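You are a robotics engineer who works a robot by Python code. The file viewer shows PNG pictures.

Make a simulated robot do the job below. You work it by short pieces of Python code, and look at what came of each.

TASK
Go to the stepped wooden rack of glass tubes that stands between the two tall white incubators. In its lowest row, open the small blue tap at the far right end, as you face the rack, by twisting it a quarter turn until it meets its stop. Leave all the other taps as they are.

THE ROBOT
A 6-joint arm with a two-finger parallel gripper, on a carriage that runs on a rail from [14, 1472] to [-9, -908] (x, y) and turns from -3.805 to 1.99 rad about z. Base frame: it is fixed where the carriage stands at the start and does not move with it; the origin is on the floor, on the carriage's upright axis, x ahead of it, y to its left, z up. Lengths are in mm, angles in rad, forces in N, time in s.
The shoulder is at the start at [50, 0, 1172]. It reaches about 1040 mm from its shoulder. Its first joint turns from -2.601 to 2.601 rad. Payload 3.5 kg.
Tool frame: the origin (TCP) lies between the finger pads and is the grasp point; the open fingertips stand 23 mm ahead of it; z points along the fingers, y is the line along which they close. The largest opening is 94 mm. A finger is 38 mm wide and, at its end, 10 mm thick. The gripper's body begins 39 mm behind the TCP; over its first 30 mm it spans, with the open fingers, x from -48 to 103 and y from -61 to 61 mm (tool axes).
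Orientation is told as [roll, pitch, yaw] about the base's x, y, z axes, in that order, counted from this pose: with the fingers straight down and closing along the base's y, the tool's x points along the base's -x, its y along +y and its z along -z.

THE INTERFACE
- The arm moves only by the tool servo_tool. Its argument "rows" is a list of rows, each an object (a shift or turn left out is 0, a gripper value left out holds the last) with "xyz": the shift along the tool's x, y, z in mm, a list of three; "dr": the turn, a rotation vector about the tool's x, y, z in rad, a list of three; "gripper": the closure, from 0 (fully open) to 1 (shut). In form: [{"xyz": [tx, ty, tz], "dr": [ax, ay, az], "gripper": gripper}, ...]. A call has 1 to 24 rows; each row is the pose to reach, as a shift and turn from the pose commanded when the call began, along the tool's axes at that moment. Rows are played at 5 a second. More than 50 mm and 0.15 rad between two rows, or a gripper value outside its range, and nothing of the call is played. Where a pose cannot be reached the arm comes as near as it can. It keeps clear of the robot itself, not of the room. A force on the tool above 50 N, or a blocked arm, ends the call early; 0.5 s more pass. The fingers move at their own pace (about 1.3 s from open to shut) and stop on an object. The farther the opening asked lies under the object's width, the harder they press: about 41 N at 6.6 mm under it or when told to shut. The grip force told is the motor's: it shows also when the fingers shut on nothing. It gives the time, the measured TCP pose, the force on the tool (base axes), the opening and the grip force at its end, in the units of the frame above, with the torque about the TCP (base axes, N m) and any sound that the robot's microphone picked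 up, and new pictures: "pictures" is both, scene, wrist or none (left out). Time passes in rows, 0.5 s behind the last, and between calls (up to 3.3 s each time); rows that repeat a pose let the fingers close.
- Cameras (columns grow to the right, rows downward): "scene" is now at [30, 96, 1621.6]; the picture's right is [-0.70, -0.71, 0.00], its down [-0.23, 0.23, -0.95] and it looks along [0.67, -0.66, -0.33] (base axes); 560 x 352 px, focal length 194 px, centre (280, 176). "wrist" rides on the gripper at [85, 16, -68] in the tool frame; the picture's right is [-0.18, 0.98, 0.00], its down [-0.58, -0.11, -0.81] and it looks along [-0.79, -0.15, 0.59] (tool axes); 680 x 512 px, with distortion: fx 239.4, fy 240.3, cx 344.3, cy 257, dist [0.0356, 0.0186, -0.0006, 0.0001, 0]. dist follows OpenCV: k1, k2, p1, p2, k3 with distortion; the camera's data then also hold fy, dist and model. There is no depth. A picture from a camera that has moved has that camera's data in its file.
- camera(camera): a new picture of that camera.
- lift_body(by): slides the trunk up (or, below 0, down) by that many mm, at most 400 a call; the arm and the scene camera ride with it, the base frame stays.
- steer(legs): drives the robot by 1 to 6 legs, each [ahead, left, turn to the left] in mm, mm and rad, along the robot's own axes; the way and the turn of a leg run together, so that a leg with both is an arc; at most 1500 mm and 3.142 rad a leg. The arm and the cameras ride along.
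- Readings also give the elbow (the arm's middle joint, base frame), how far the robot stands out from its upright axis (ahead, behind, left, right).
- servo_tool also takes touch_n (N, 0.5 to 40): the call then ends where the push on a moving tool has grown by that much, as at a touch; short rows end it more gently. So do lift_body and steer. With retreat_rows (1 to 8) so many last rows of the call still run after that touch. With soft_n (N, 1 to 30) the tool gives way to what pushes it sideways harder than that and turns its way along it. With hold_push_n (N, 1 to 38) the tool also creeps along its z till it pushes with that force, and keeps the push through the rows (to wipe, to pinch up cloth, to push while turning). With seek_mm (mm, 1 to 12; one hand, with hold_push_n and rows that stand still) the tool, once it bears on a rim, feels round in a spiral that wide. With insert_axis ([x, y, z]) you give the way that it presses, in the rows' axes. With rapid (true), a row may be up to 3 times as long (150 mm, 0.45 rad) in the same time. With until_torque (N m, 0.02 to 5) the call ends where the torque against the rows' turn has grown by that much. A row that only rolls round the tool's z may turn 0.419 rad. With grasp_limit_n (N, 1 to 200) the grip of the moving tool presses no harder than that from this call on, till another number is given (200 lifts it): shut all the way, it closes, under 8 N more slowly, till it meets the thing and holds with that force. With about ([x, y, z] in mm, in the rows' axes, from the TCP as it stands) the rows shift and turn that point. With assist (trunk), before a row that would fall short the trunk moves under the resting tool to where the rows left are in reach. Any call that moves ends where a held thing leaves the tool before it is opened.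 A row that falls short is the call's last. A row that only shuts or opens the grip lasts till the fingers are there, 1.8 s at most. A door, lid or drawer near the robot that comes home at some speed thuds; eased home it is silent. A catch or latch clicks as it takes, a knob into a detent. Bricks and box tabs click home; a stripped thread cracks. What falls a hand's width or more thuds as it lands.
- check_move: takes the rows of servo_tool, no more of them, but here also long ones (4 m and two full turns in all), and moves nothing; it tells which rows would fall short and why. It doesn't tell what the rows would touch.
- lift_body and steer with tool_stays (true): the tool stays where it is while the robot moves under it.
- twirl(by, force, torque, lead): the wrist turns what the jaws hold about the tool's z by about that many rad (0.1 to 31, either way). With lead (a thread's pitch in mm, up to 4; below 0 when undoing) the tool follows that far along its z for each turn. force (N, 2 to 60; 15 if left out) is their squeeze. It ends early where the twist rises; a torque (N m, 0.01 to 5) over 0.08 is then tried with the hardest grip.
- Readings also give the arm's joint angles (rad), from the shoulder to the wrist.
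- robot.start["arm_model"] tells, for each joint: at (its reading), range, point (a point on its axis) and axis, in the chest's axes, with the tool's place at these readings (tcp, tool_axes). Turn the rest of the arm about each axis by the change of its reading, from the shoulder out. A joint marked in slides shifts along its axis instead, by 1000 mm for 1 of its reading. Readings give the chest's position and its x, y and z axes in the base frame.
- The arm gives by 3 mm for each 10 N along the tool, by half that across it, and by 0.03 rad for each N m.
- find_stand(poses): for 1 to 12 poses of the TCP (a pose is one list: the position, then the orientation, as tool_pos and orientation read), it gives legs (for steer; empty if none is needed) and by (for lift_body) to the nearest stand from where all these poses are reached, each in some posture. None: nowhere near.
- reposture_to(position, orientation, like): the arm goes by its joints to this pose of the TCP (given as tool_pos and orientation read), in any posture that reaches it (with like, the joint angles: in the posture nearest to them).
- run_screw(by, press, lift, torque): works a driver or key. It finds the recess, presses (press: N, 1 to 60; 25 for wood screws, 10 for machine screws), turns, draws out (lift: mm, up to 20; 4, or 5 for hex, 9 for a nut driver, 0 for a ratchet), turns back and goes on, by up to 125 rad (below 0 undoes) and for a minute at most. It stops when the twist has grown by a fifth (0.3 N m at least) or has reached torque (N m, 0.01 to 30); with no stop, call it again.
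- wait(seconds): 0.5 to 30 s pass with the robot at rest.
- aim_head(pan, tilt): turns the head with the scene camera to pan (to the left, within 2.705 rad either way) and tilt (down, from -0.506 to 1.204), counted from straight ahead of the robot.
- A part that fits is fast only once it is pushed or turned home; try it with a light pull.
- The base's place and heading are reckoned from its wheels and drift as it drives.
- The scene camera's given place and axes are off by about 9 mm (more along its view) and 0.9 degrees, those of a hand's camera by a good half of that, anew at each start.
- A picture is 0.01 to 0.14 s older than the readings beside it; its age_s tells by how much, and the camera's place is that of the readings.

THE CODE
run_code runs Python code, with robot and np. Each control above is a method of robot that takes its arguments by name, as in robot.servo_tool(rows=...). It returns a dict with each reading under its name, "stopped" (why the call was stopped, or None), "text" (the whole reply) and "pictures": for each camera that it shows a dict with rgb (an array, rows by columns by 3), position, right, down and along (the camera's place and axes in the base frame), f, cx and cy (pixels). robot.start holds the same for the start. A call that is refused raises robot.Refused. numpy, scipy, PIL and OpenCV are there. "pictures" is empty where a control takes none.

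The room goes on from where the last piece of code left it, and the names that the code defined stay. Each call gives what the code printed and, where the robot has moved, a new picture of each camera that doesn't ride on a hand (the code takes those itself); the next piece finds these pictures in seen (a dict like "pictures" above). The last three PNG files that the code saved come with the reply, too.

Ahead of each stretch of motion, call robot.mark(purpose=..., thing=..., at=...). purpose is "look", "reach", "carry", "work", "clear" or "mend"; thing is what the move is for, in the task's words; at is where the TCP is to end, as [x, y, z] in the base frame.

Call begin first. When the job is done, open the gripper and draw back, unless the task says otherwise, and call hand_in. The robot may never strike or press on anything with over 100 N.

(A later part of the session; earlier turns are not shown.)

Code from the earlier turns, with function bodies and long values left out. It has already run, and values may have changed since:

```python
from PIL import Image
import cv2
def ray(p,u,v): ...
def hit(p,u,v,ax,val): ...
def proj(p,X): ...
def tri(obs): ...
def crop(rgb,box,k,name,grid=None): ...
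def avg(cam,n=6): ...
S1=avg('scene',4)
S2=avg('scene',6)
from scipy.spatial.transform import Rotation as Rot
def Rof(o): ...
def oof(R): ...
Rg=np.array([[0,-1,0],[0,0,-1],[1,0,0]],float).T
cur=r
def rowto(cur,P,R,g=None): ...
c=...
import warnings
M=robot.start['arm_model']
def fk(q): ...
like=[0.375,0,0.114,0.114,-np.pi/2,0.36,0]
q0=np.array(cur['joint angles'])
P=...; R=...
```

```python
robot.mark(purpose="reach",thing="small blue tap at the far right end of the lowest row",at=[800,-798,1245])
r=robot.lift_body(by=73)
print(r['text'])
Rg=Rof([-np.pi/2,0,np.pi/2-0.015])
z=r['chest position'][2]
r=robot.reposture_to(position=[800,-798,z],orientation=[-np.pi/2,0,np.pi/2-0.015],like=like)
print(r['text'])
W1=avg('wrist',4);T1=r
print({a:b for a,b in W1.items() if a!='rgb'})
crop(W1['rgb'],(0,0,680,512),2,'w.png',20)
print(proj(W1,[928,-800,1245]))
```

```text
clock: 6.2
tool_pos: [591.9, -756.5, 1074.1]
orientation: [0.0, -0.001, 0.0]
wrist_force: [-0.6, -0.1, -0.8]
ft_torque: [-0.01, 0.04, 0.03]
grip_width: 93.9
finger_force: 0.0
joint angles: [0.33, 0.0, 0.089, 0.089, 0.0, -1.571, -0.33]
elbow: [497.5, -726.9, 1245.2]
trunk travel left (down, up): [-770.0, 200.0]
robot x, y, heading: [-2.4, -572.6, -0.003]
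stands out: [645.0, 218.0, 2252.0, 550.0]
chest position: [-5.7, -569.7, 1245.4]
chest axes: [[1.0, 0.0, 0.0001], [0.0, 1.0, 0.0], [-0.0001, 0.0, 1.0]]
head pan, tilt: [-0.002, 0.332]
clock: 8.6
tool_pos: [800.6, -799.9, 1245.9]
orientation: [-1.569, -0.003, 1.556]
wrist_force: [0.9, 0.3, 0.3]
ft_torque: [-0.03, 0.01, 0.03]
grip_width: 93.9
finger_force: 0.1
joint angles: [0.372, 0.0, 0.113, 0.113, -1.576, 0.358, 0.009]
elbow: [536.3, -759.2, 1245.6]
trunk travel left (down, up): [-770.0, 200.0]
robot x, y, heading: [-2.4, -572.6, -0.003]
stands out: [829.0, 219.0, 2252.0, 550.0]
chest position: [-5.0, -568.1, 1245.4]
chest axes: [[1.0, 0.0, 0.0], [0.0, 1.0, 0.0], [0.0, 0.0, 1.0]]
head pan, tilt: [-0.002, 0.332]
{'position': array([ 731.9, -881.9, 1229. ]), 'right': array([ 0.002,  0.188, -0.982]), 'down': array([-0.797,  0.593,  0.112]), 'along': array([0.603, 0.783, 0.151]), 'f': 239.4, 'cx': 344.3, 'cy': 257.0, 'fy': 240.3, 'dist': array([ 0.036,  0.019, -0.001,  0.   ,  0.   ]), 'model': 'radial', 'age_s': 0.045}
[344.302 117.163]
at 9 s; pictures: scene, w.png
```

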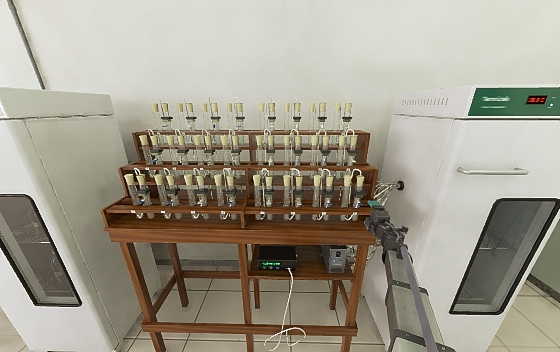

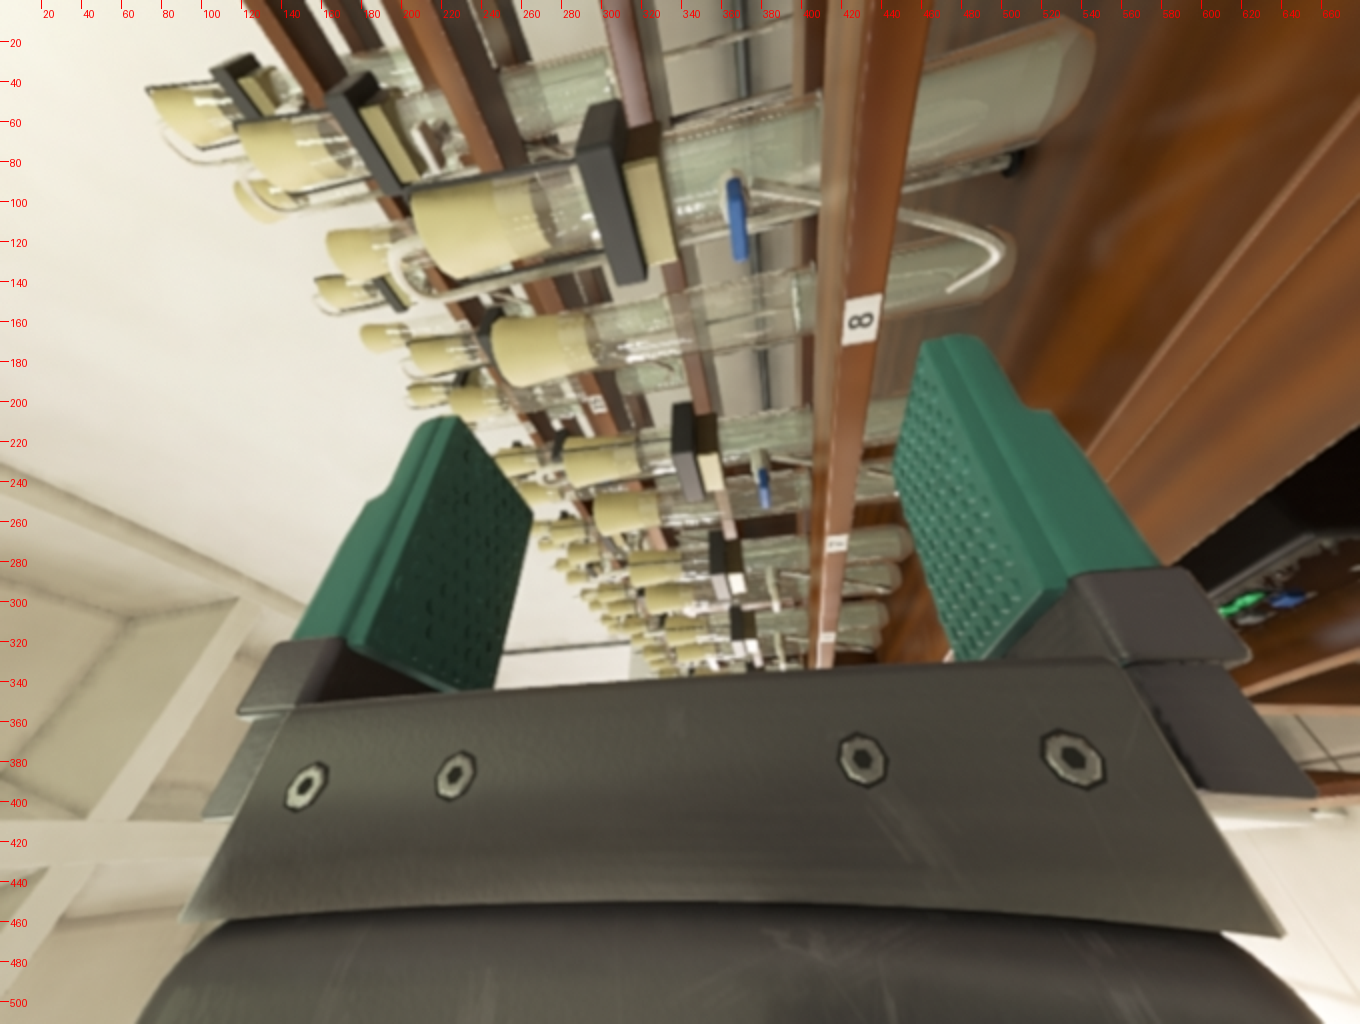

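```python
crop(W1['rgb'],(320,60,450,180),8,'a.png',10)
S3=avg('scene',6)
crop(S3['rgb'],(320,160,420,250),10,'b.png',10)
def rect(p,along,up,f,w,h):
    a=np.array(along,float);a/=np.linalg.norm(a);rt=np.cross(a,up);rt/=np.linalg.norm(rt);dn=np.cross(a,rt)
    uu,vv=np.meshgrid(np.arange(w),np.arange(h))
    D=a+((uu-w/2)/f)[...,None]*rt+((vv-h/2)/f)[...,None]*dn
    C=np.stack([D@p['right'],D@p['down'],D@p['along']],-1)
    x=C[...,0]/C[...,2];y=C[...,1]/C[...,2];k1,k2,p1,p2,k3=p['dist'];r2=x*x+y*y
    s=1+k1*r2+k2*r2*r2
    xd=x*s+2*p1*x*y+p2*(r2+2*x*x);yd=y*s+p1*(r2+2*y*y)+2*p2*x*y
    im=cv2.remap(p['rgb'],(p['f']*xd+p['cx']).astype(np.float32),(p['fy']*yd+p['cy']).astype(np.float32),cv2.INTER_CUBIC)
    return dict(rgb=im,position=p['position'],right=rt,down=dn,along=a,f=f,cx=w/2,cy=h/2)
Q1=rect(W1,[1,0.6,0],[0,0,1],800,1300,900)
crop(Q1['rgb'],(0,0,1300,900),1,'c.png',50)
print(tri([(W1,368,108),(S1,479.3,191.2),(S2,362.2,190.6)]))
print(hit(W1,368,108,0,928),hit(W1,381.5,243,0,932))
```

```text
(array([ 934.415, -803.813, 1236.762]), [array([-13.9,  -2.5]), array([-0.9,  0.9]), array([-0.1,  1.2])])
[ 928.    -802.717 1226.65 ] [ 932.    -642.508 1226.512]
at 9 s; pictures: a.png, b.png, c.png
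```

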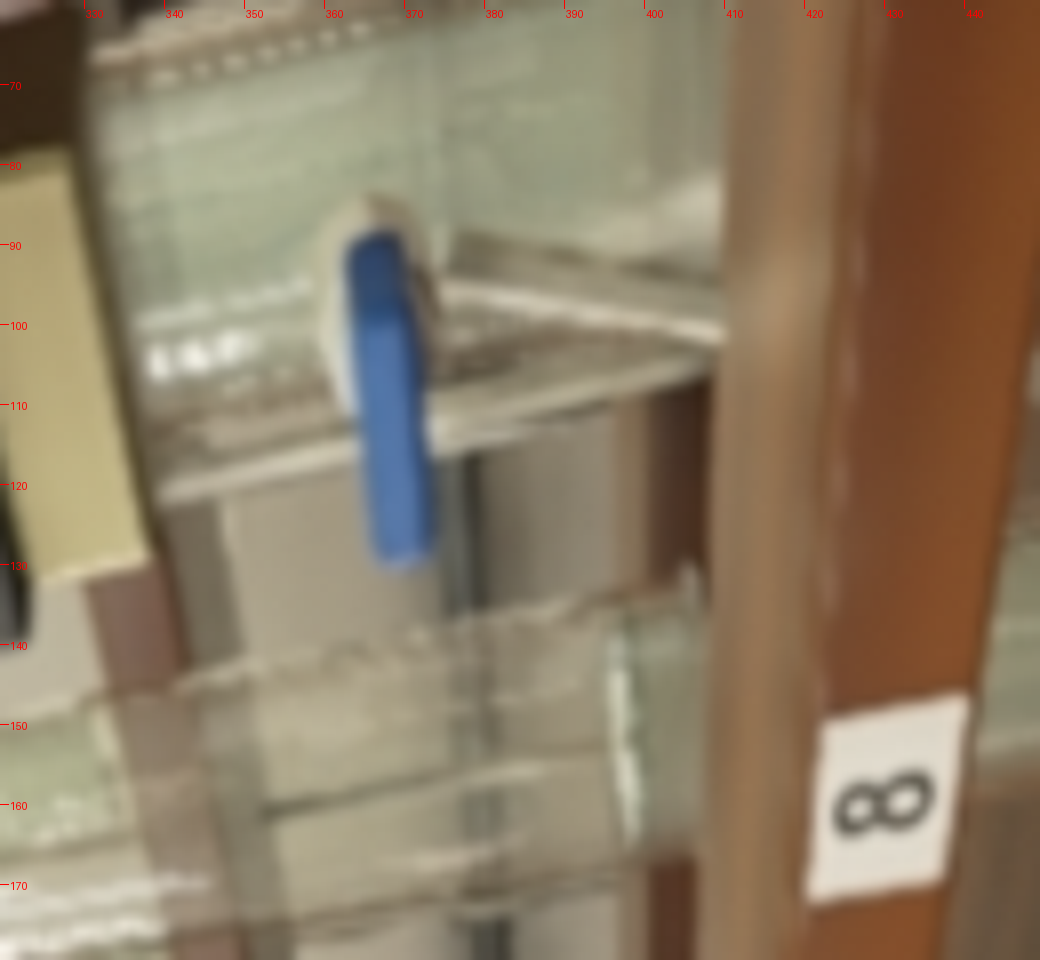

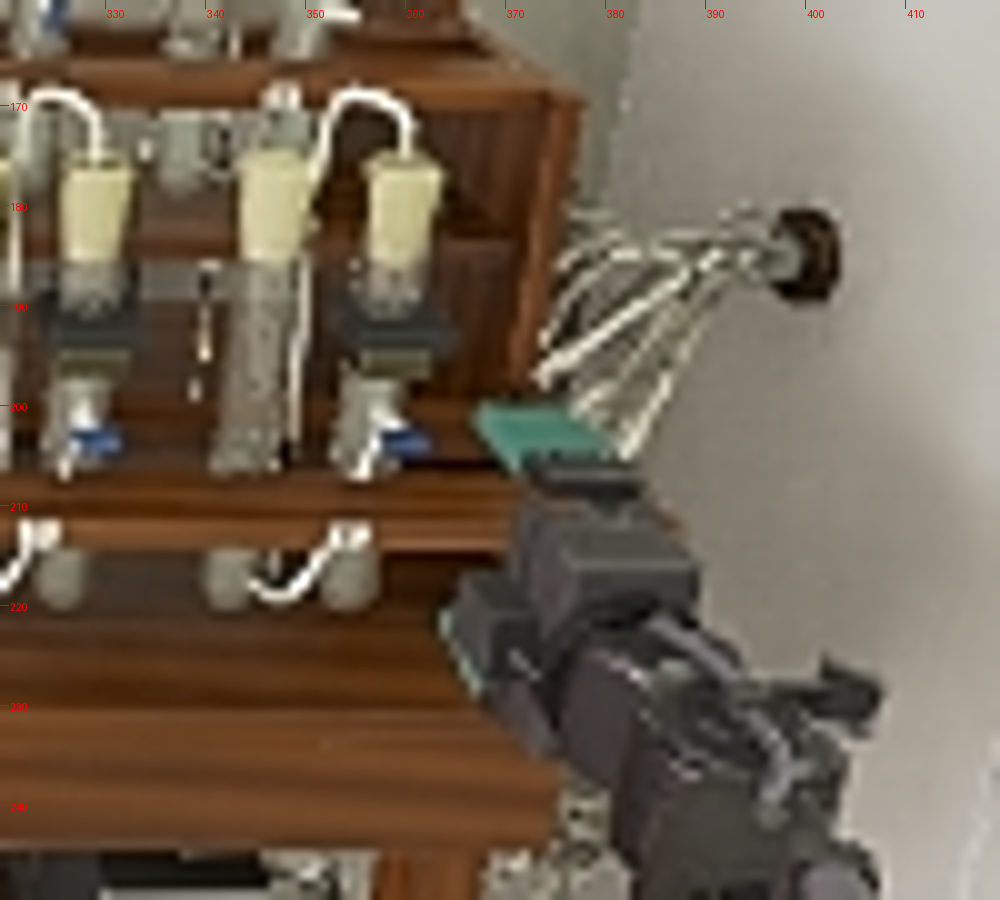

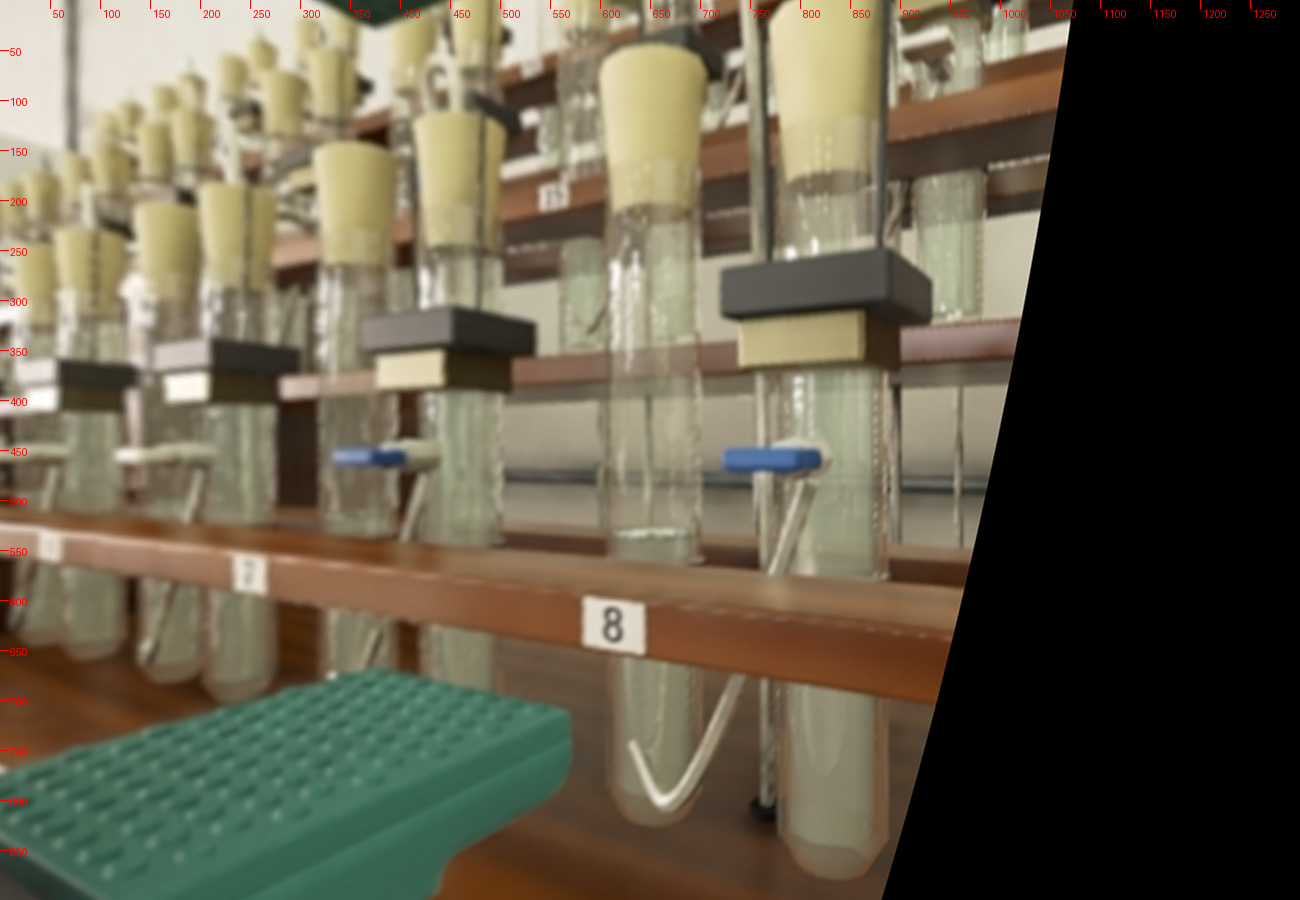

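```python
def tcam(p,T):
    R=Rof(T['orientation']);q=dict(p)
    q['position']=R.T@(p['position']-np.array(T['tool_pos']))
    for k in ['right','down','along']: q[k]=R.T@p[k]
    return q
C=tcam(W1,T1);print({a:b for a,b in C.items() if a!='rgb'})
for sy in (-1,1):
    for sx in (-1,1):
        for z in (23,-23):
            print(sx*19,sy*47,z,proj(C,[sx*19,sy*47,z]))
g=lambda im,ga=0.6:(255*(im/255.)**ga)
crop(g(W1['rgb']),(100,195,280,410),6,'a.png',10)
crop(g(W1['rgb']),(410,155,640,410),5,'b.png',10)
```

```text
{'position': array([ 83.058,  16.772, -67.449]), 'right': array([-0.185,  0.983,  0.001]), 'down': array([-0.581, -0.109, -0.806]), 'along': array([-0.792, -0.15 ,  0.591]), 'f': 239.4, 'cx': 344.3, 'cy': 257.0, 'fy': 240.3, 'dist': array([ 0.036,  0.019, -0.001,  0.   ,  0.   ]), 'model': 'radial', 'age_s': 0.045}
-19 -47 23 [271.287 245.855]
-19 -47 -23 [253.822 320.161]
19 -47 23 [236.343 195.623]
19 -47 -23 [201.807 280.476]
-19 47 23 [434.564 225.522]
-19 47 -23 [458.912 304.756]
19 47 23 [445.618 161.695]
19 47 -23 [483.498 250.595]
at 9 s; pictures: a.png, b.png
```

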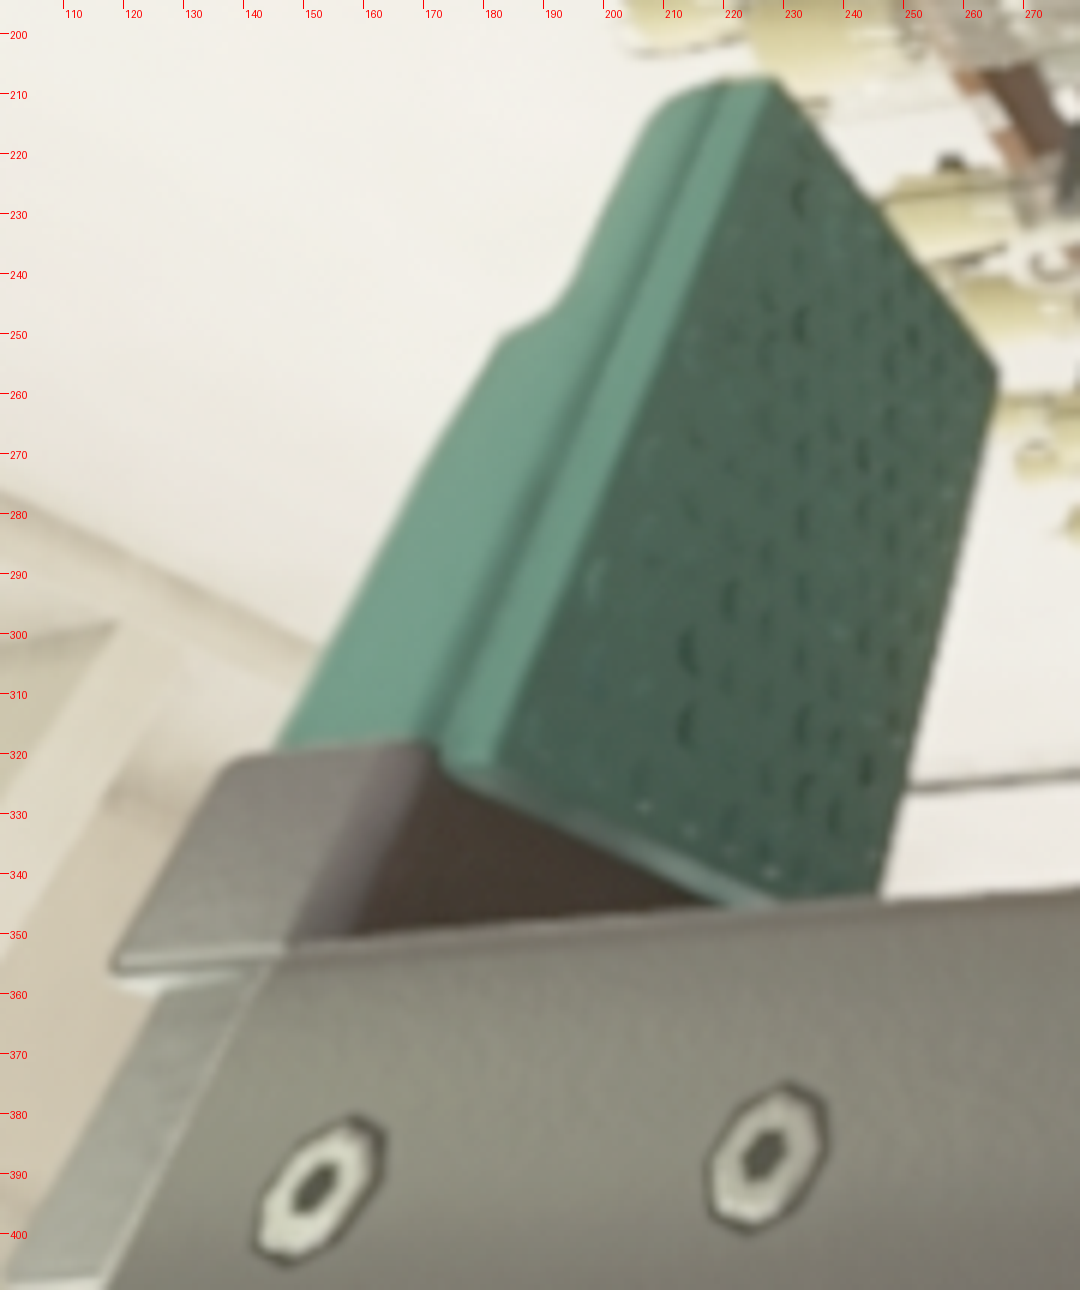

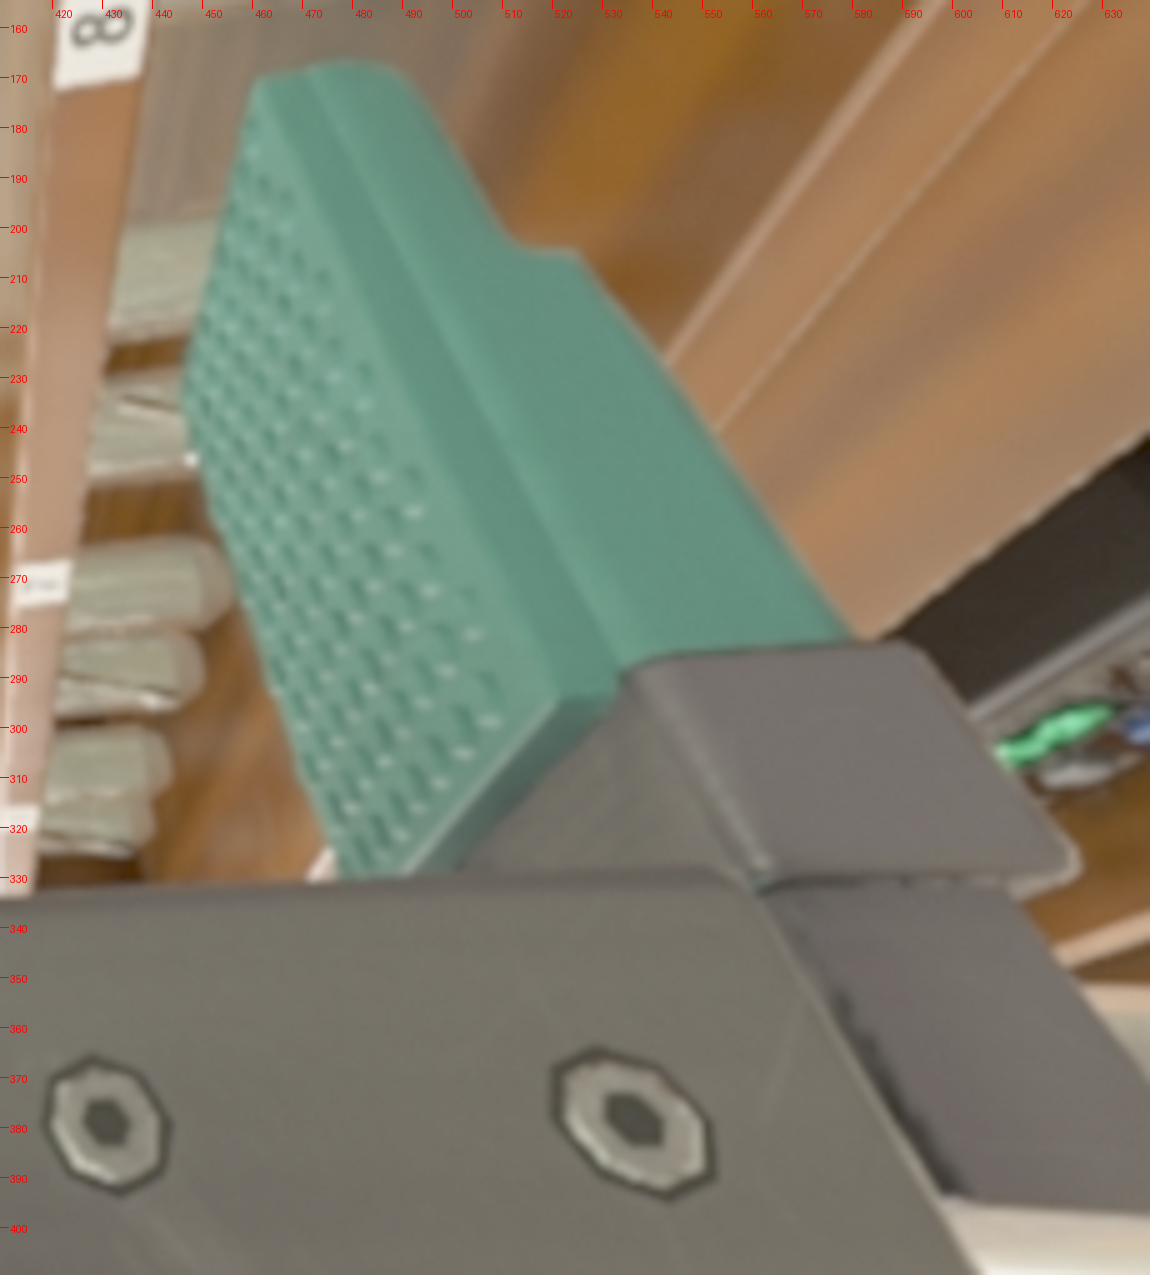

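```python
from scipy.optimize import least_squares
C['position']=np.array([85.,16,-68])
L={'nt':(228.8,207.6),'ft':(266.2,256.5),'nb':(181.5,322.5),'fe':(246.2,344)}
Rr={'nt':(460.5,170.2),'ft':(445.7,234.5),'nb':(521.5,294),'fe':(478,330)}
for k in L: print(k,hit(C,*L[k],1,-46.95),hit(C,*Rr[k],1,46.95))
# with symmetric pairs: solve x,z and y-centre
for k in ['nt','ft','nb']:
    f=lambda v:np.r_[proj(C,[v[0],v[1]-46.95,v[2]])-L[k],proj(C,[v[0],v[1]+46.95,v[2]])-Rr[k]]
    s_=least_squares(f,[0,0,0]);print(k,s_.x,s_.fun)
```

```text
nt [ 23.163 -46.95   11.69 ] [26.866 46.95   7.756]
ft [-13.169 -46.95   11.626] [-7.287 46.95   7.376]
nb [ 22.642 -46.95  -39.561] [ 27.312  46.95  -41.218]
fe [-14.288 -46.95  -35.547] [ -7.393  46.95  -37.659]
nt [24.518  1.189 10.444] [-0.106 -0.742  0.107  0.636]
ft [-11.103   1.244  10.255] [-0.05  -0.427  0.046  0.38 ]
nb [ 24.32    1.534 -40.024] [-0.087 -0.93   0.048  0.753]
at 9 s; pictures: none, as the robot has not moved
```

```python
robot.mark(purpose="reach",thing="small blue tap at the far right end of the lowest row",at=[860,-801,1228])
r=robot.lift_body(by=-17.5)
print(r['text'])
W2=avg('wrist',4);T2=r
n=8
rows=[{'xyz':[0,0,60*(3*(i/n)**2-2*(i/n)**3)],'gripper':min(0.77,0.77*i/6)} for i in range(1,n+1)]
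print(robot.check_move(rows=rows)['text'])
r=robot.servo_tool(rows=rows)
print(r['text'])
W3=avg('wrist',4);T3=r
for W in (W1,W2,W3): print({a:b for a,b in W.items() if a in('position','along','right')})
crop(W3['rgb'],(0,0,680,512),2,'w.png',20)
crop(W2['rgb'],(300,60,430,180),8,'a.png',10)
```

```text
clock: 9.4
tool_pos: [799.7, -798.6, 1226.3]
orientation: [-1.569, -0.005, 1.557]
wrist_force: [0.4, -0.1, -0.2]
ft_torque: [0.01, 0.0, 0.0]
grip_width: 93.9
finger_force: 0.1
joint angles: [0.372, 0.0, 0.113, 0.113, -1.574, 0.36, 0.007]
elbow: [537.6, -759.1, 1228.7]
trunk travel left (down, up): [-753.0, 217.0]
robot x, y, heading: [-2.4, -572.6, -0.003]
stands out: [829.0, 219.0, 2252.0, 550.0]
chest position: [-5.1, -567.6, 1226.7]
chest axes: [[1.0, 0.0, 0.0], [0.0, 1.0, 0.0], [0.0, 0.0, 1.0]]
head pan, tilt: [-0.002, 0.332]
every row is in reach
clock: 11.3
tool_pos: [861.1, -800.3, 1227.6]
orientation: [-1.569, -0.001, 1.557]
wrist_force: [0.3, 0.9, 0.5]
ft_torque: [-0.01, -0.01, -0.04]
grip_width: 21.9
finger_force: 0.1
joint angles: [0.342, 0.0, 0.141, 0.141, -1.574, 0.328, 0.005]
elbow: [595.8, -764.6, 1229.1]
joints allow a turn about the tool's z of: [2.967, -2.967]
trunk travel left (down, up): [-753.0, 217.0]
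robot x, y, heading: [-2.4, -572.6, -0.003]
stands out: [889.0, 218.0, 2252.0, 550.0]
chest position: [-4.4, -568.9, 1227.7]
chest axes: [[1.0, 0.0, -0.0001], [0.0, 1.0, 0.0], [0.0001, 0.0, 1.0]]
head pan, tilt: [-0.002, 0.332]
{'position': array([ 731.9, -881.9, 1229. ]), 'right': array([ 0.002,  0.188, -0.982]), 'along': array([0.603, 0.783, 0.151])}
{'position': array([ 731.2, -882.5, 1210.4]), 'right': array([ 0.002,  0.189, -0.982]), 'along': array([0.602, 0.784, 0.152])}
{'position': array([ 792. , -884.1, 1211.6]), 'right': array([ 0.002,  0.188, -0.982]), 'along': array([0.601, 0.785, 0.151])}
at 11 s; pictures: scene, w.png, a.png
```

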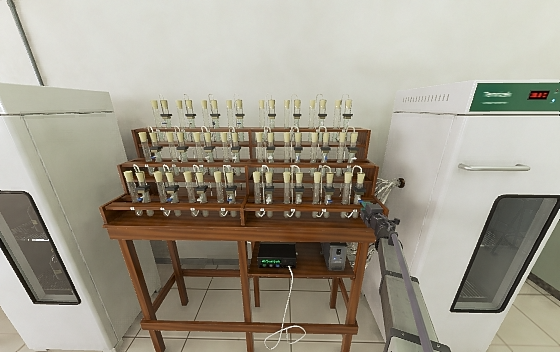

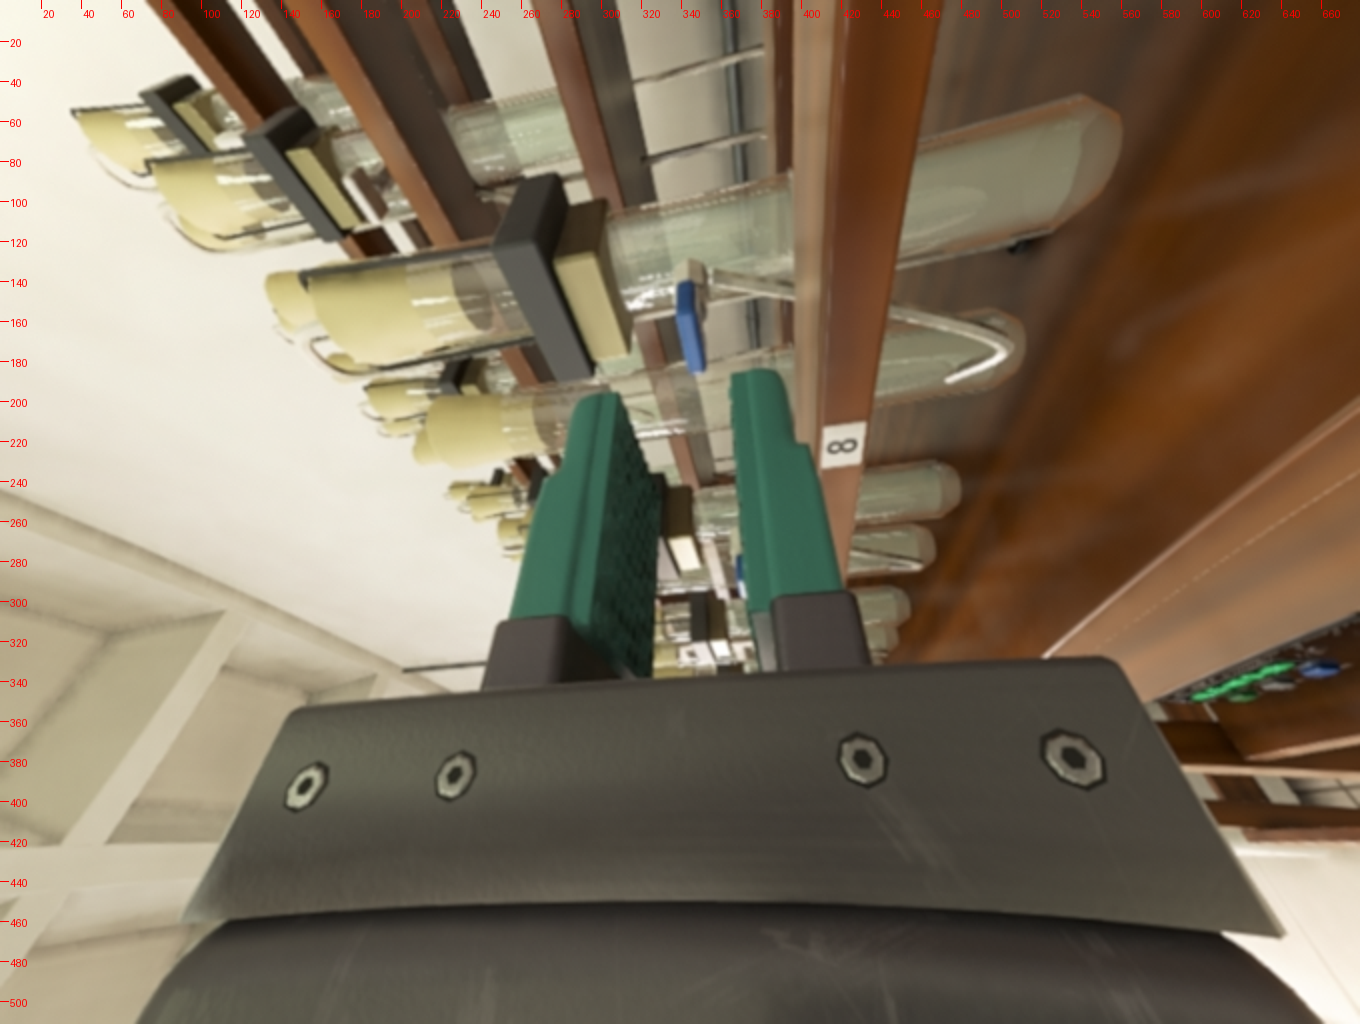

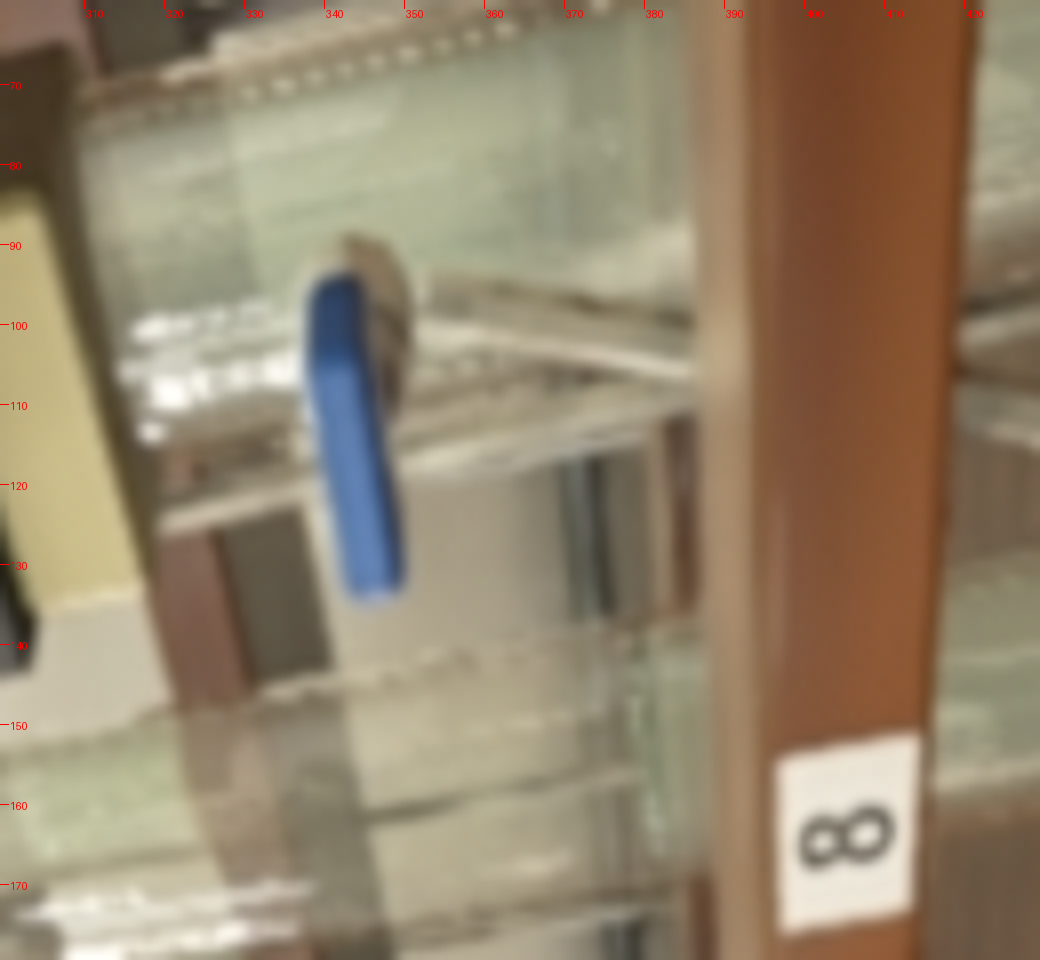

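```python
crop(W3['rgb'],(290,115,440,245),8,'a.png',10)
crop(g(W3['rgb']),(240,175,440,345),6,'b.png',10)
S4=avg('scene',6)
crop(S4['rgb'],(320,160,420,250),10,'c.png',10)
```

```text
at 11 s; pictures: a.png, b.png, c.png
```

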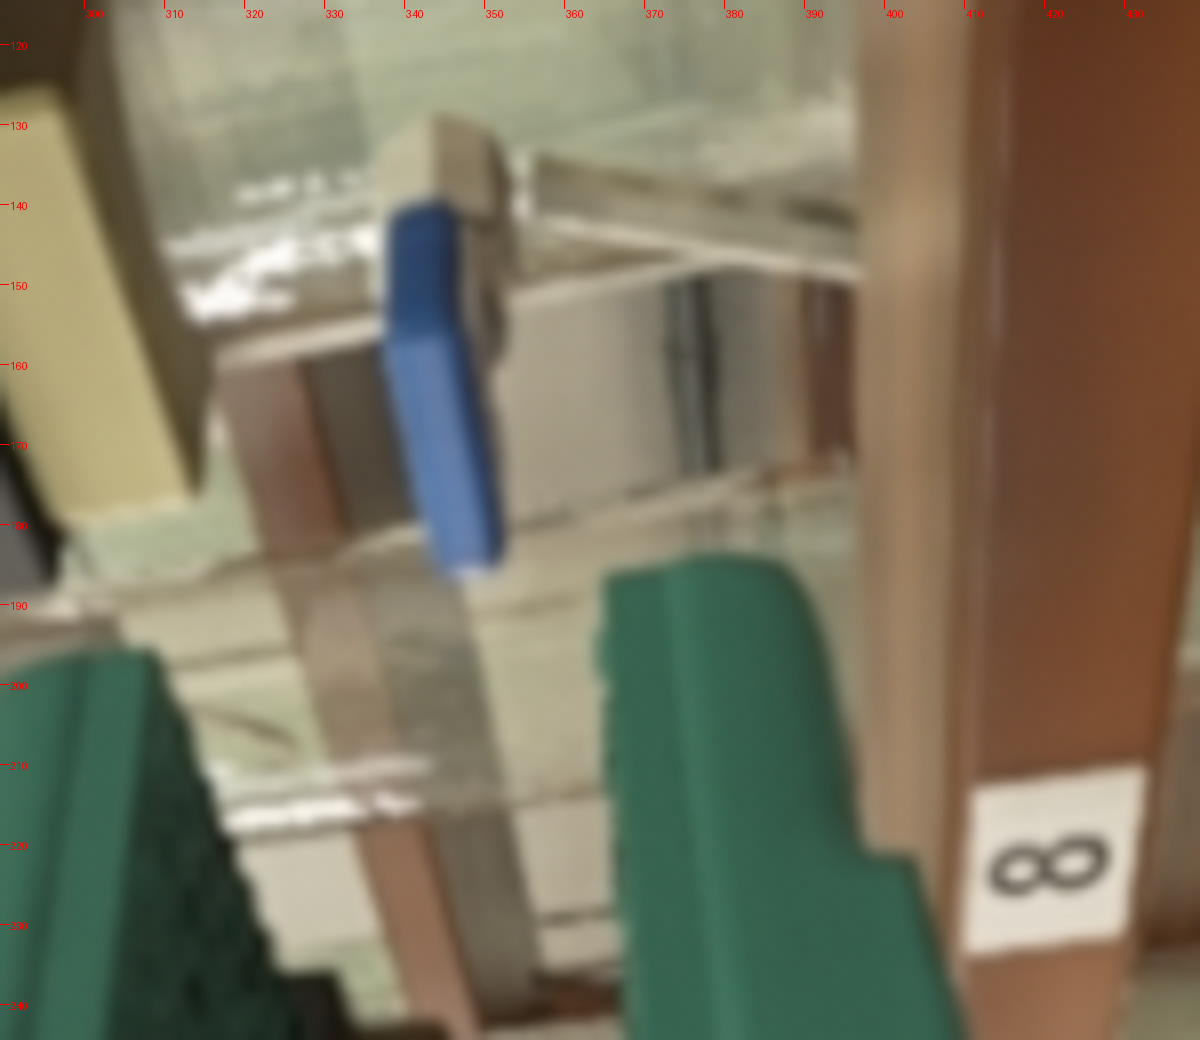

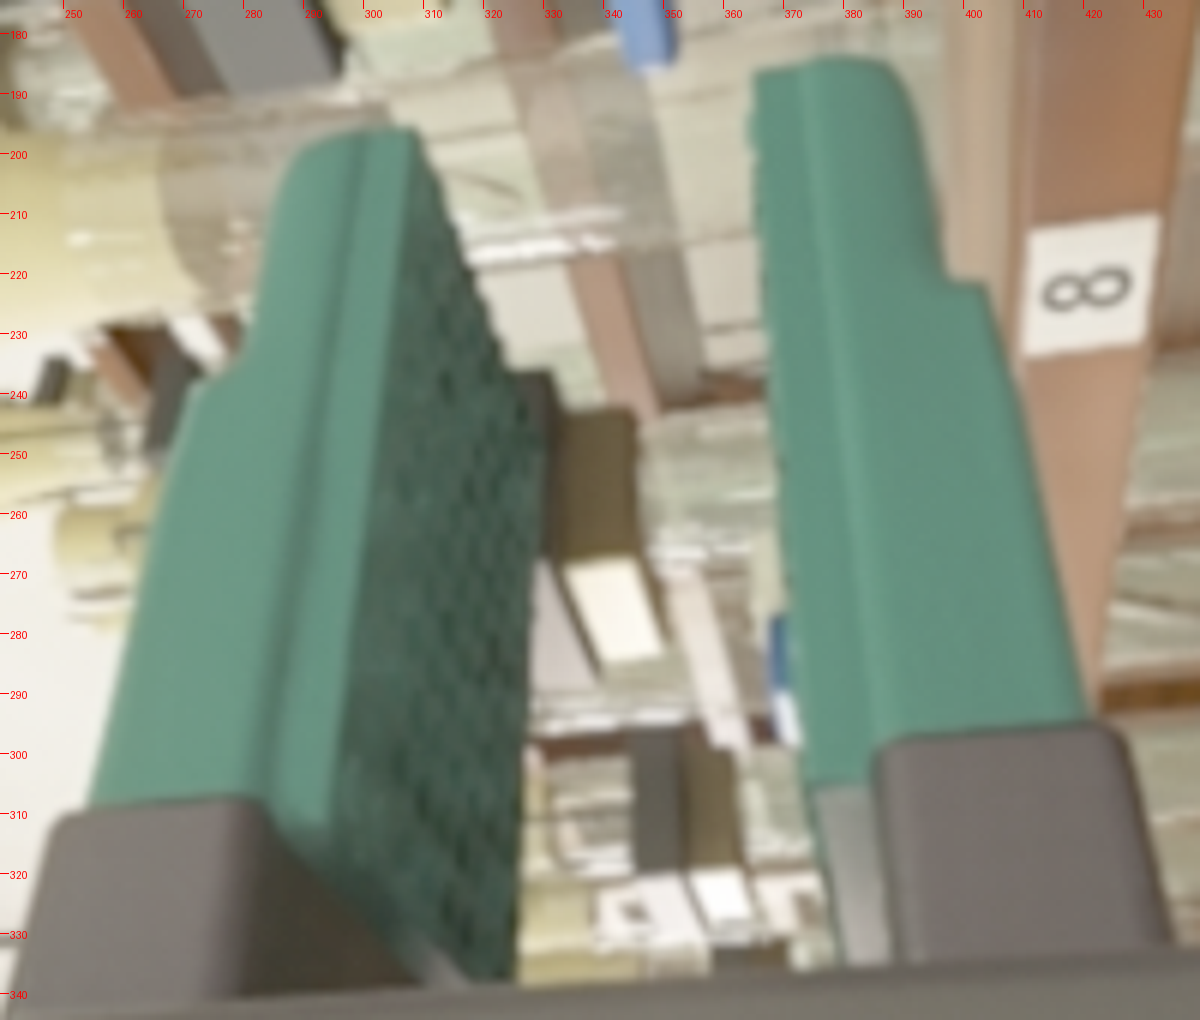

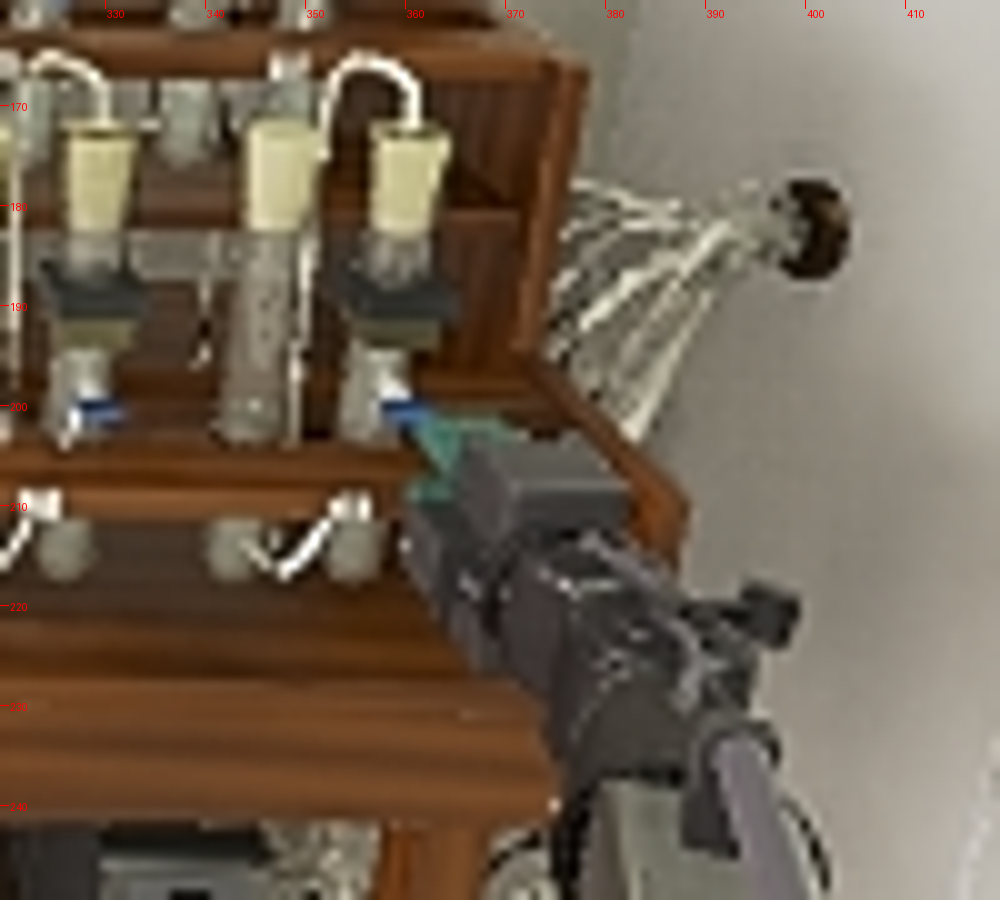

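```python
L3={'nt':(308.8,195.8),'nb':(293.7,313.0)};R3={'nt':(365.0,186.6),'nb':(373.5,305.8)}
for k in ['nt','nb']:
    def f(v):
        return np.r_[proj(C,[v[0],v[1]-46.95-v[3],v[2]])-L[k],proj(C,[v[0],v[1]+46.95+v[3],v[2]])-Rr[k],proj(C,[v[0],v[1]-10.95-v[3],v[2]])-L3[k],proj(C,[v[0],v[1]+10.95+v[3],v[2]])-R3[k]]
    s_=least_squares(f,[0,0,0,0]);print(k,s_.x,s_.fun)
P={'front_near':((366.9,98.9),(341.6,103.8),(341.8,156.3)),
'front_far':((370.0,130.0),(345.9,134.5),(348.0,186.3)),
'back_near':((365.8,88.9),(341.2,94.0),(342.0,140.2)),
'label':((430.0,159.8),(405.3,163.7),(420.6,222.6)),
'lab_c1':((422.3,149.6),(396.6,154.4),(411,213.3)),
'lab_c2':((440.6,146.2),(414.5,151.0),(432.6,210.2)),
'lab_c3':((420.3,172.2),(397.0,176.0),(410,233.7)),
'clamp_far_low':((337.8,129.3),(317.3,132.3),(314.3,176.3)),
}
X={}
for k,(a,b,c) in P.items():
    X[k],e=tri([(W1,*a),(W2,*b),(W3,*c)]);print(k,X[k],e,' 1-2:',tri([(W1,*a),(W2,*b)])[0],' 2-3:',tri([(W2,*b),(W3,*c)])[0])
Cc=tcam(W3,T3);print(Cc['position'],tcam(W2,T2)['position'])
```

```text
nt [23.394  0.988 11.755  0.815] [ 0.083 -0.548  0.265  0.866 -0.221 -0.481 -0.132  0.038]
nb [ 23.629   1.232 -39.824   0.542] [-0.693 -0.508 -0.341  1.23   0.518 -0.897  0.532 -0.062]
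front_near [ 915.163 -813.478 1226.561] [array([ 0.6, -0.3]), array([-0.9,  0.6]), array([ 0.4, -0.4])]  1-2: [ 926.344 -809.391 1226.84 ]  2-3: [ 912.12  -814.945 1226.045]
front_far [ 916.243 -792.712 1226.902] [array([-0.1, -0. ]), array([-0.1, -0. ]), array([0.2, 0. ])]  1-2: [ 916.808 -792.42  1226.86 ]  2-3: [ 916.358 -792.651 1226.931]
back_near [ 932.096 -813.352 1226.709] [array([ 0.2, -0.2]), array([-0.4,  0.3]), array([ 0.2, -0.2])]  1-2: [ 937.669 -811.485 1226.828]  2-3: [ 930.077 -814.238 1226.43 ]
label [ 898.429 -771.259 1185.234] [array([0.3, 0. ]), array([-0.6,  0.2]), array([ 0.4, -0.2])]  1-2: [ 904.281 -767.444 1183.92 ]  2-3: [ 898.144 -771.472 1185.185]
lab_c1 [ 898.144 -780.455 1191.481] [array([0.3, 0.2]), array([-0.3, -0.1]), array([ 0.1, -0.2])]  1-2: [ 901.916 -778.2   1190.816]  2-3: [ 898.311 -780.209 1191.359]
lab_c2 [ 898.635 -780.113 1178.922] [array([0.3, 0.2]), array([-0.7,  0.1]), array([ 0.6, -0.3])]  1-2: [ 904.845 -776.409 1177.258]  2-3: [ 898.79  -779.886 1178.782]
lab_c3 [ 899.109 -761.402 1191.357] [array([0.3, 0.2]), array([-0.4, -0. ]), array([ 0.1, -0.2])]  1-2: [ 904.365 -757.677 1190.439]  2-3: [ 899.123 -761.264 1191.221]
clamp_far_low [ 945.084 -784.785 1253.548] [array([ 0.1, -0.3]), array([0.1, 0.4]), array([-0.3, -0.1])]  1-2: [ 945.906 -784.48  1253.77 ]  2-3: [ 943.057 -786.016 1252.992]
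[ 84.761  16.037 -67.909] [ 84.915  15.597 -67.308]
at 11 s; pictures: none, as the robot has not moved
```

```python
Qs=[rect(W,[1,0.9,0],[0,0,1],420,900,800) for W in (W1,W2,W3)]
G=[cv2.cvtColor(q['rgb'],cv2.COLOR_RGB2GRAY) for q in Qs]
crop(W1['rgb'],(345,195,445,340),7,'a.png',10)
crop(W2['rgb'],(335,195,435,340),7,'b.png',10)
Image.fromarray(np.hstack([q['rgb'][100:700,100:800] for q in Qs[1:]])).save('c.png')
for nm,Xp in dict(tap=[935,-797.8,1227.7],tap_nooff=[923.6,-803.1,1226.7],tipL=[884,-781,1248],tipR=[884,-819,1248]).items(): print(nm,proj(S4,Xp))
for nm,Xp in dict(tap=[935,-797.8,1227.7],tap_nooff=[923.6,-803.1,1226.7],tipL=[823,-780,1301],tipR=[823,-818,1301]).items(): print(nm,proj(S3,Xp))
```

```text
tap [359.045 203.443]
tap_nooff [360.966 204.675]
tipL [360.217 204.532]
tipR [368.211 204.528]
tap [358.58  206.559]
tap_nooff [360.484 207.816]
tipL [366.501 203.737]
tipR [375.141 203.732]
at 11 s; pictures: a.png, b.png, c.png
```

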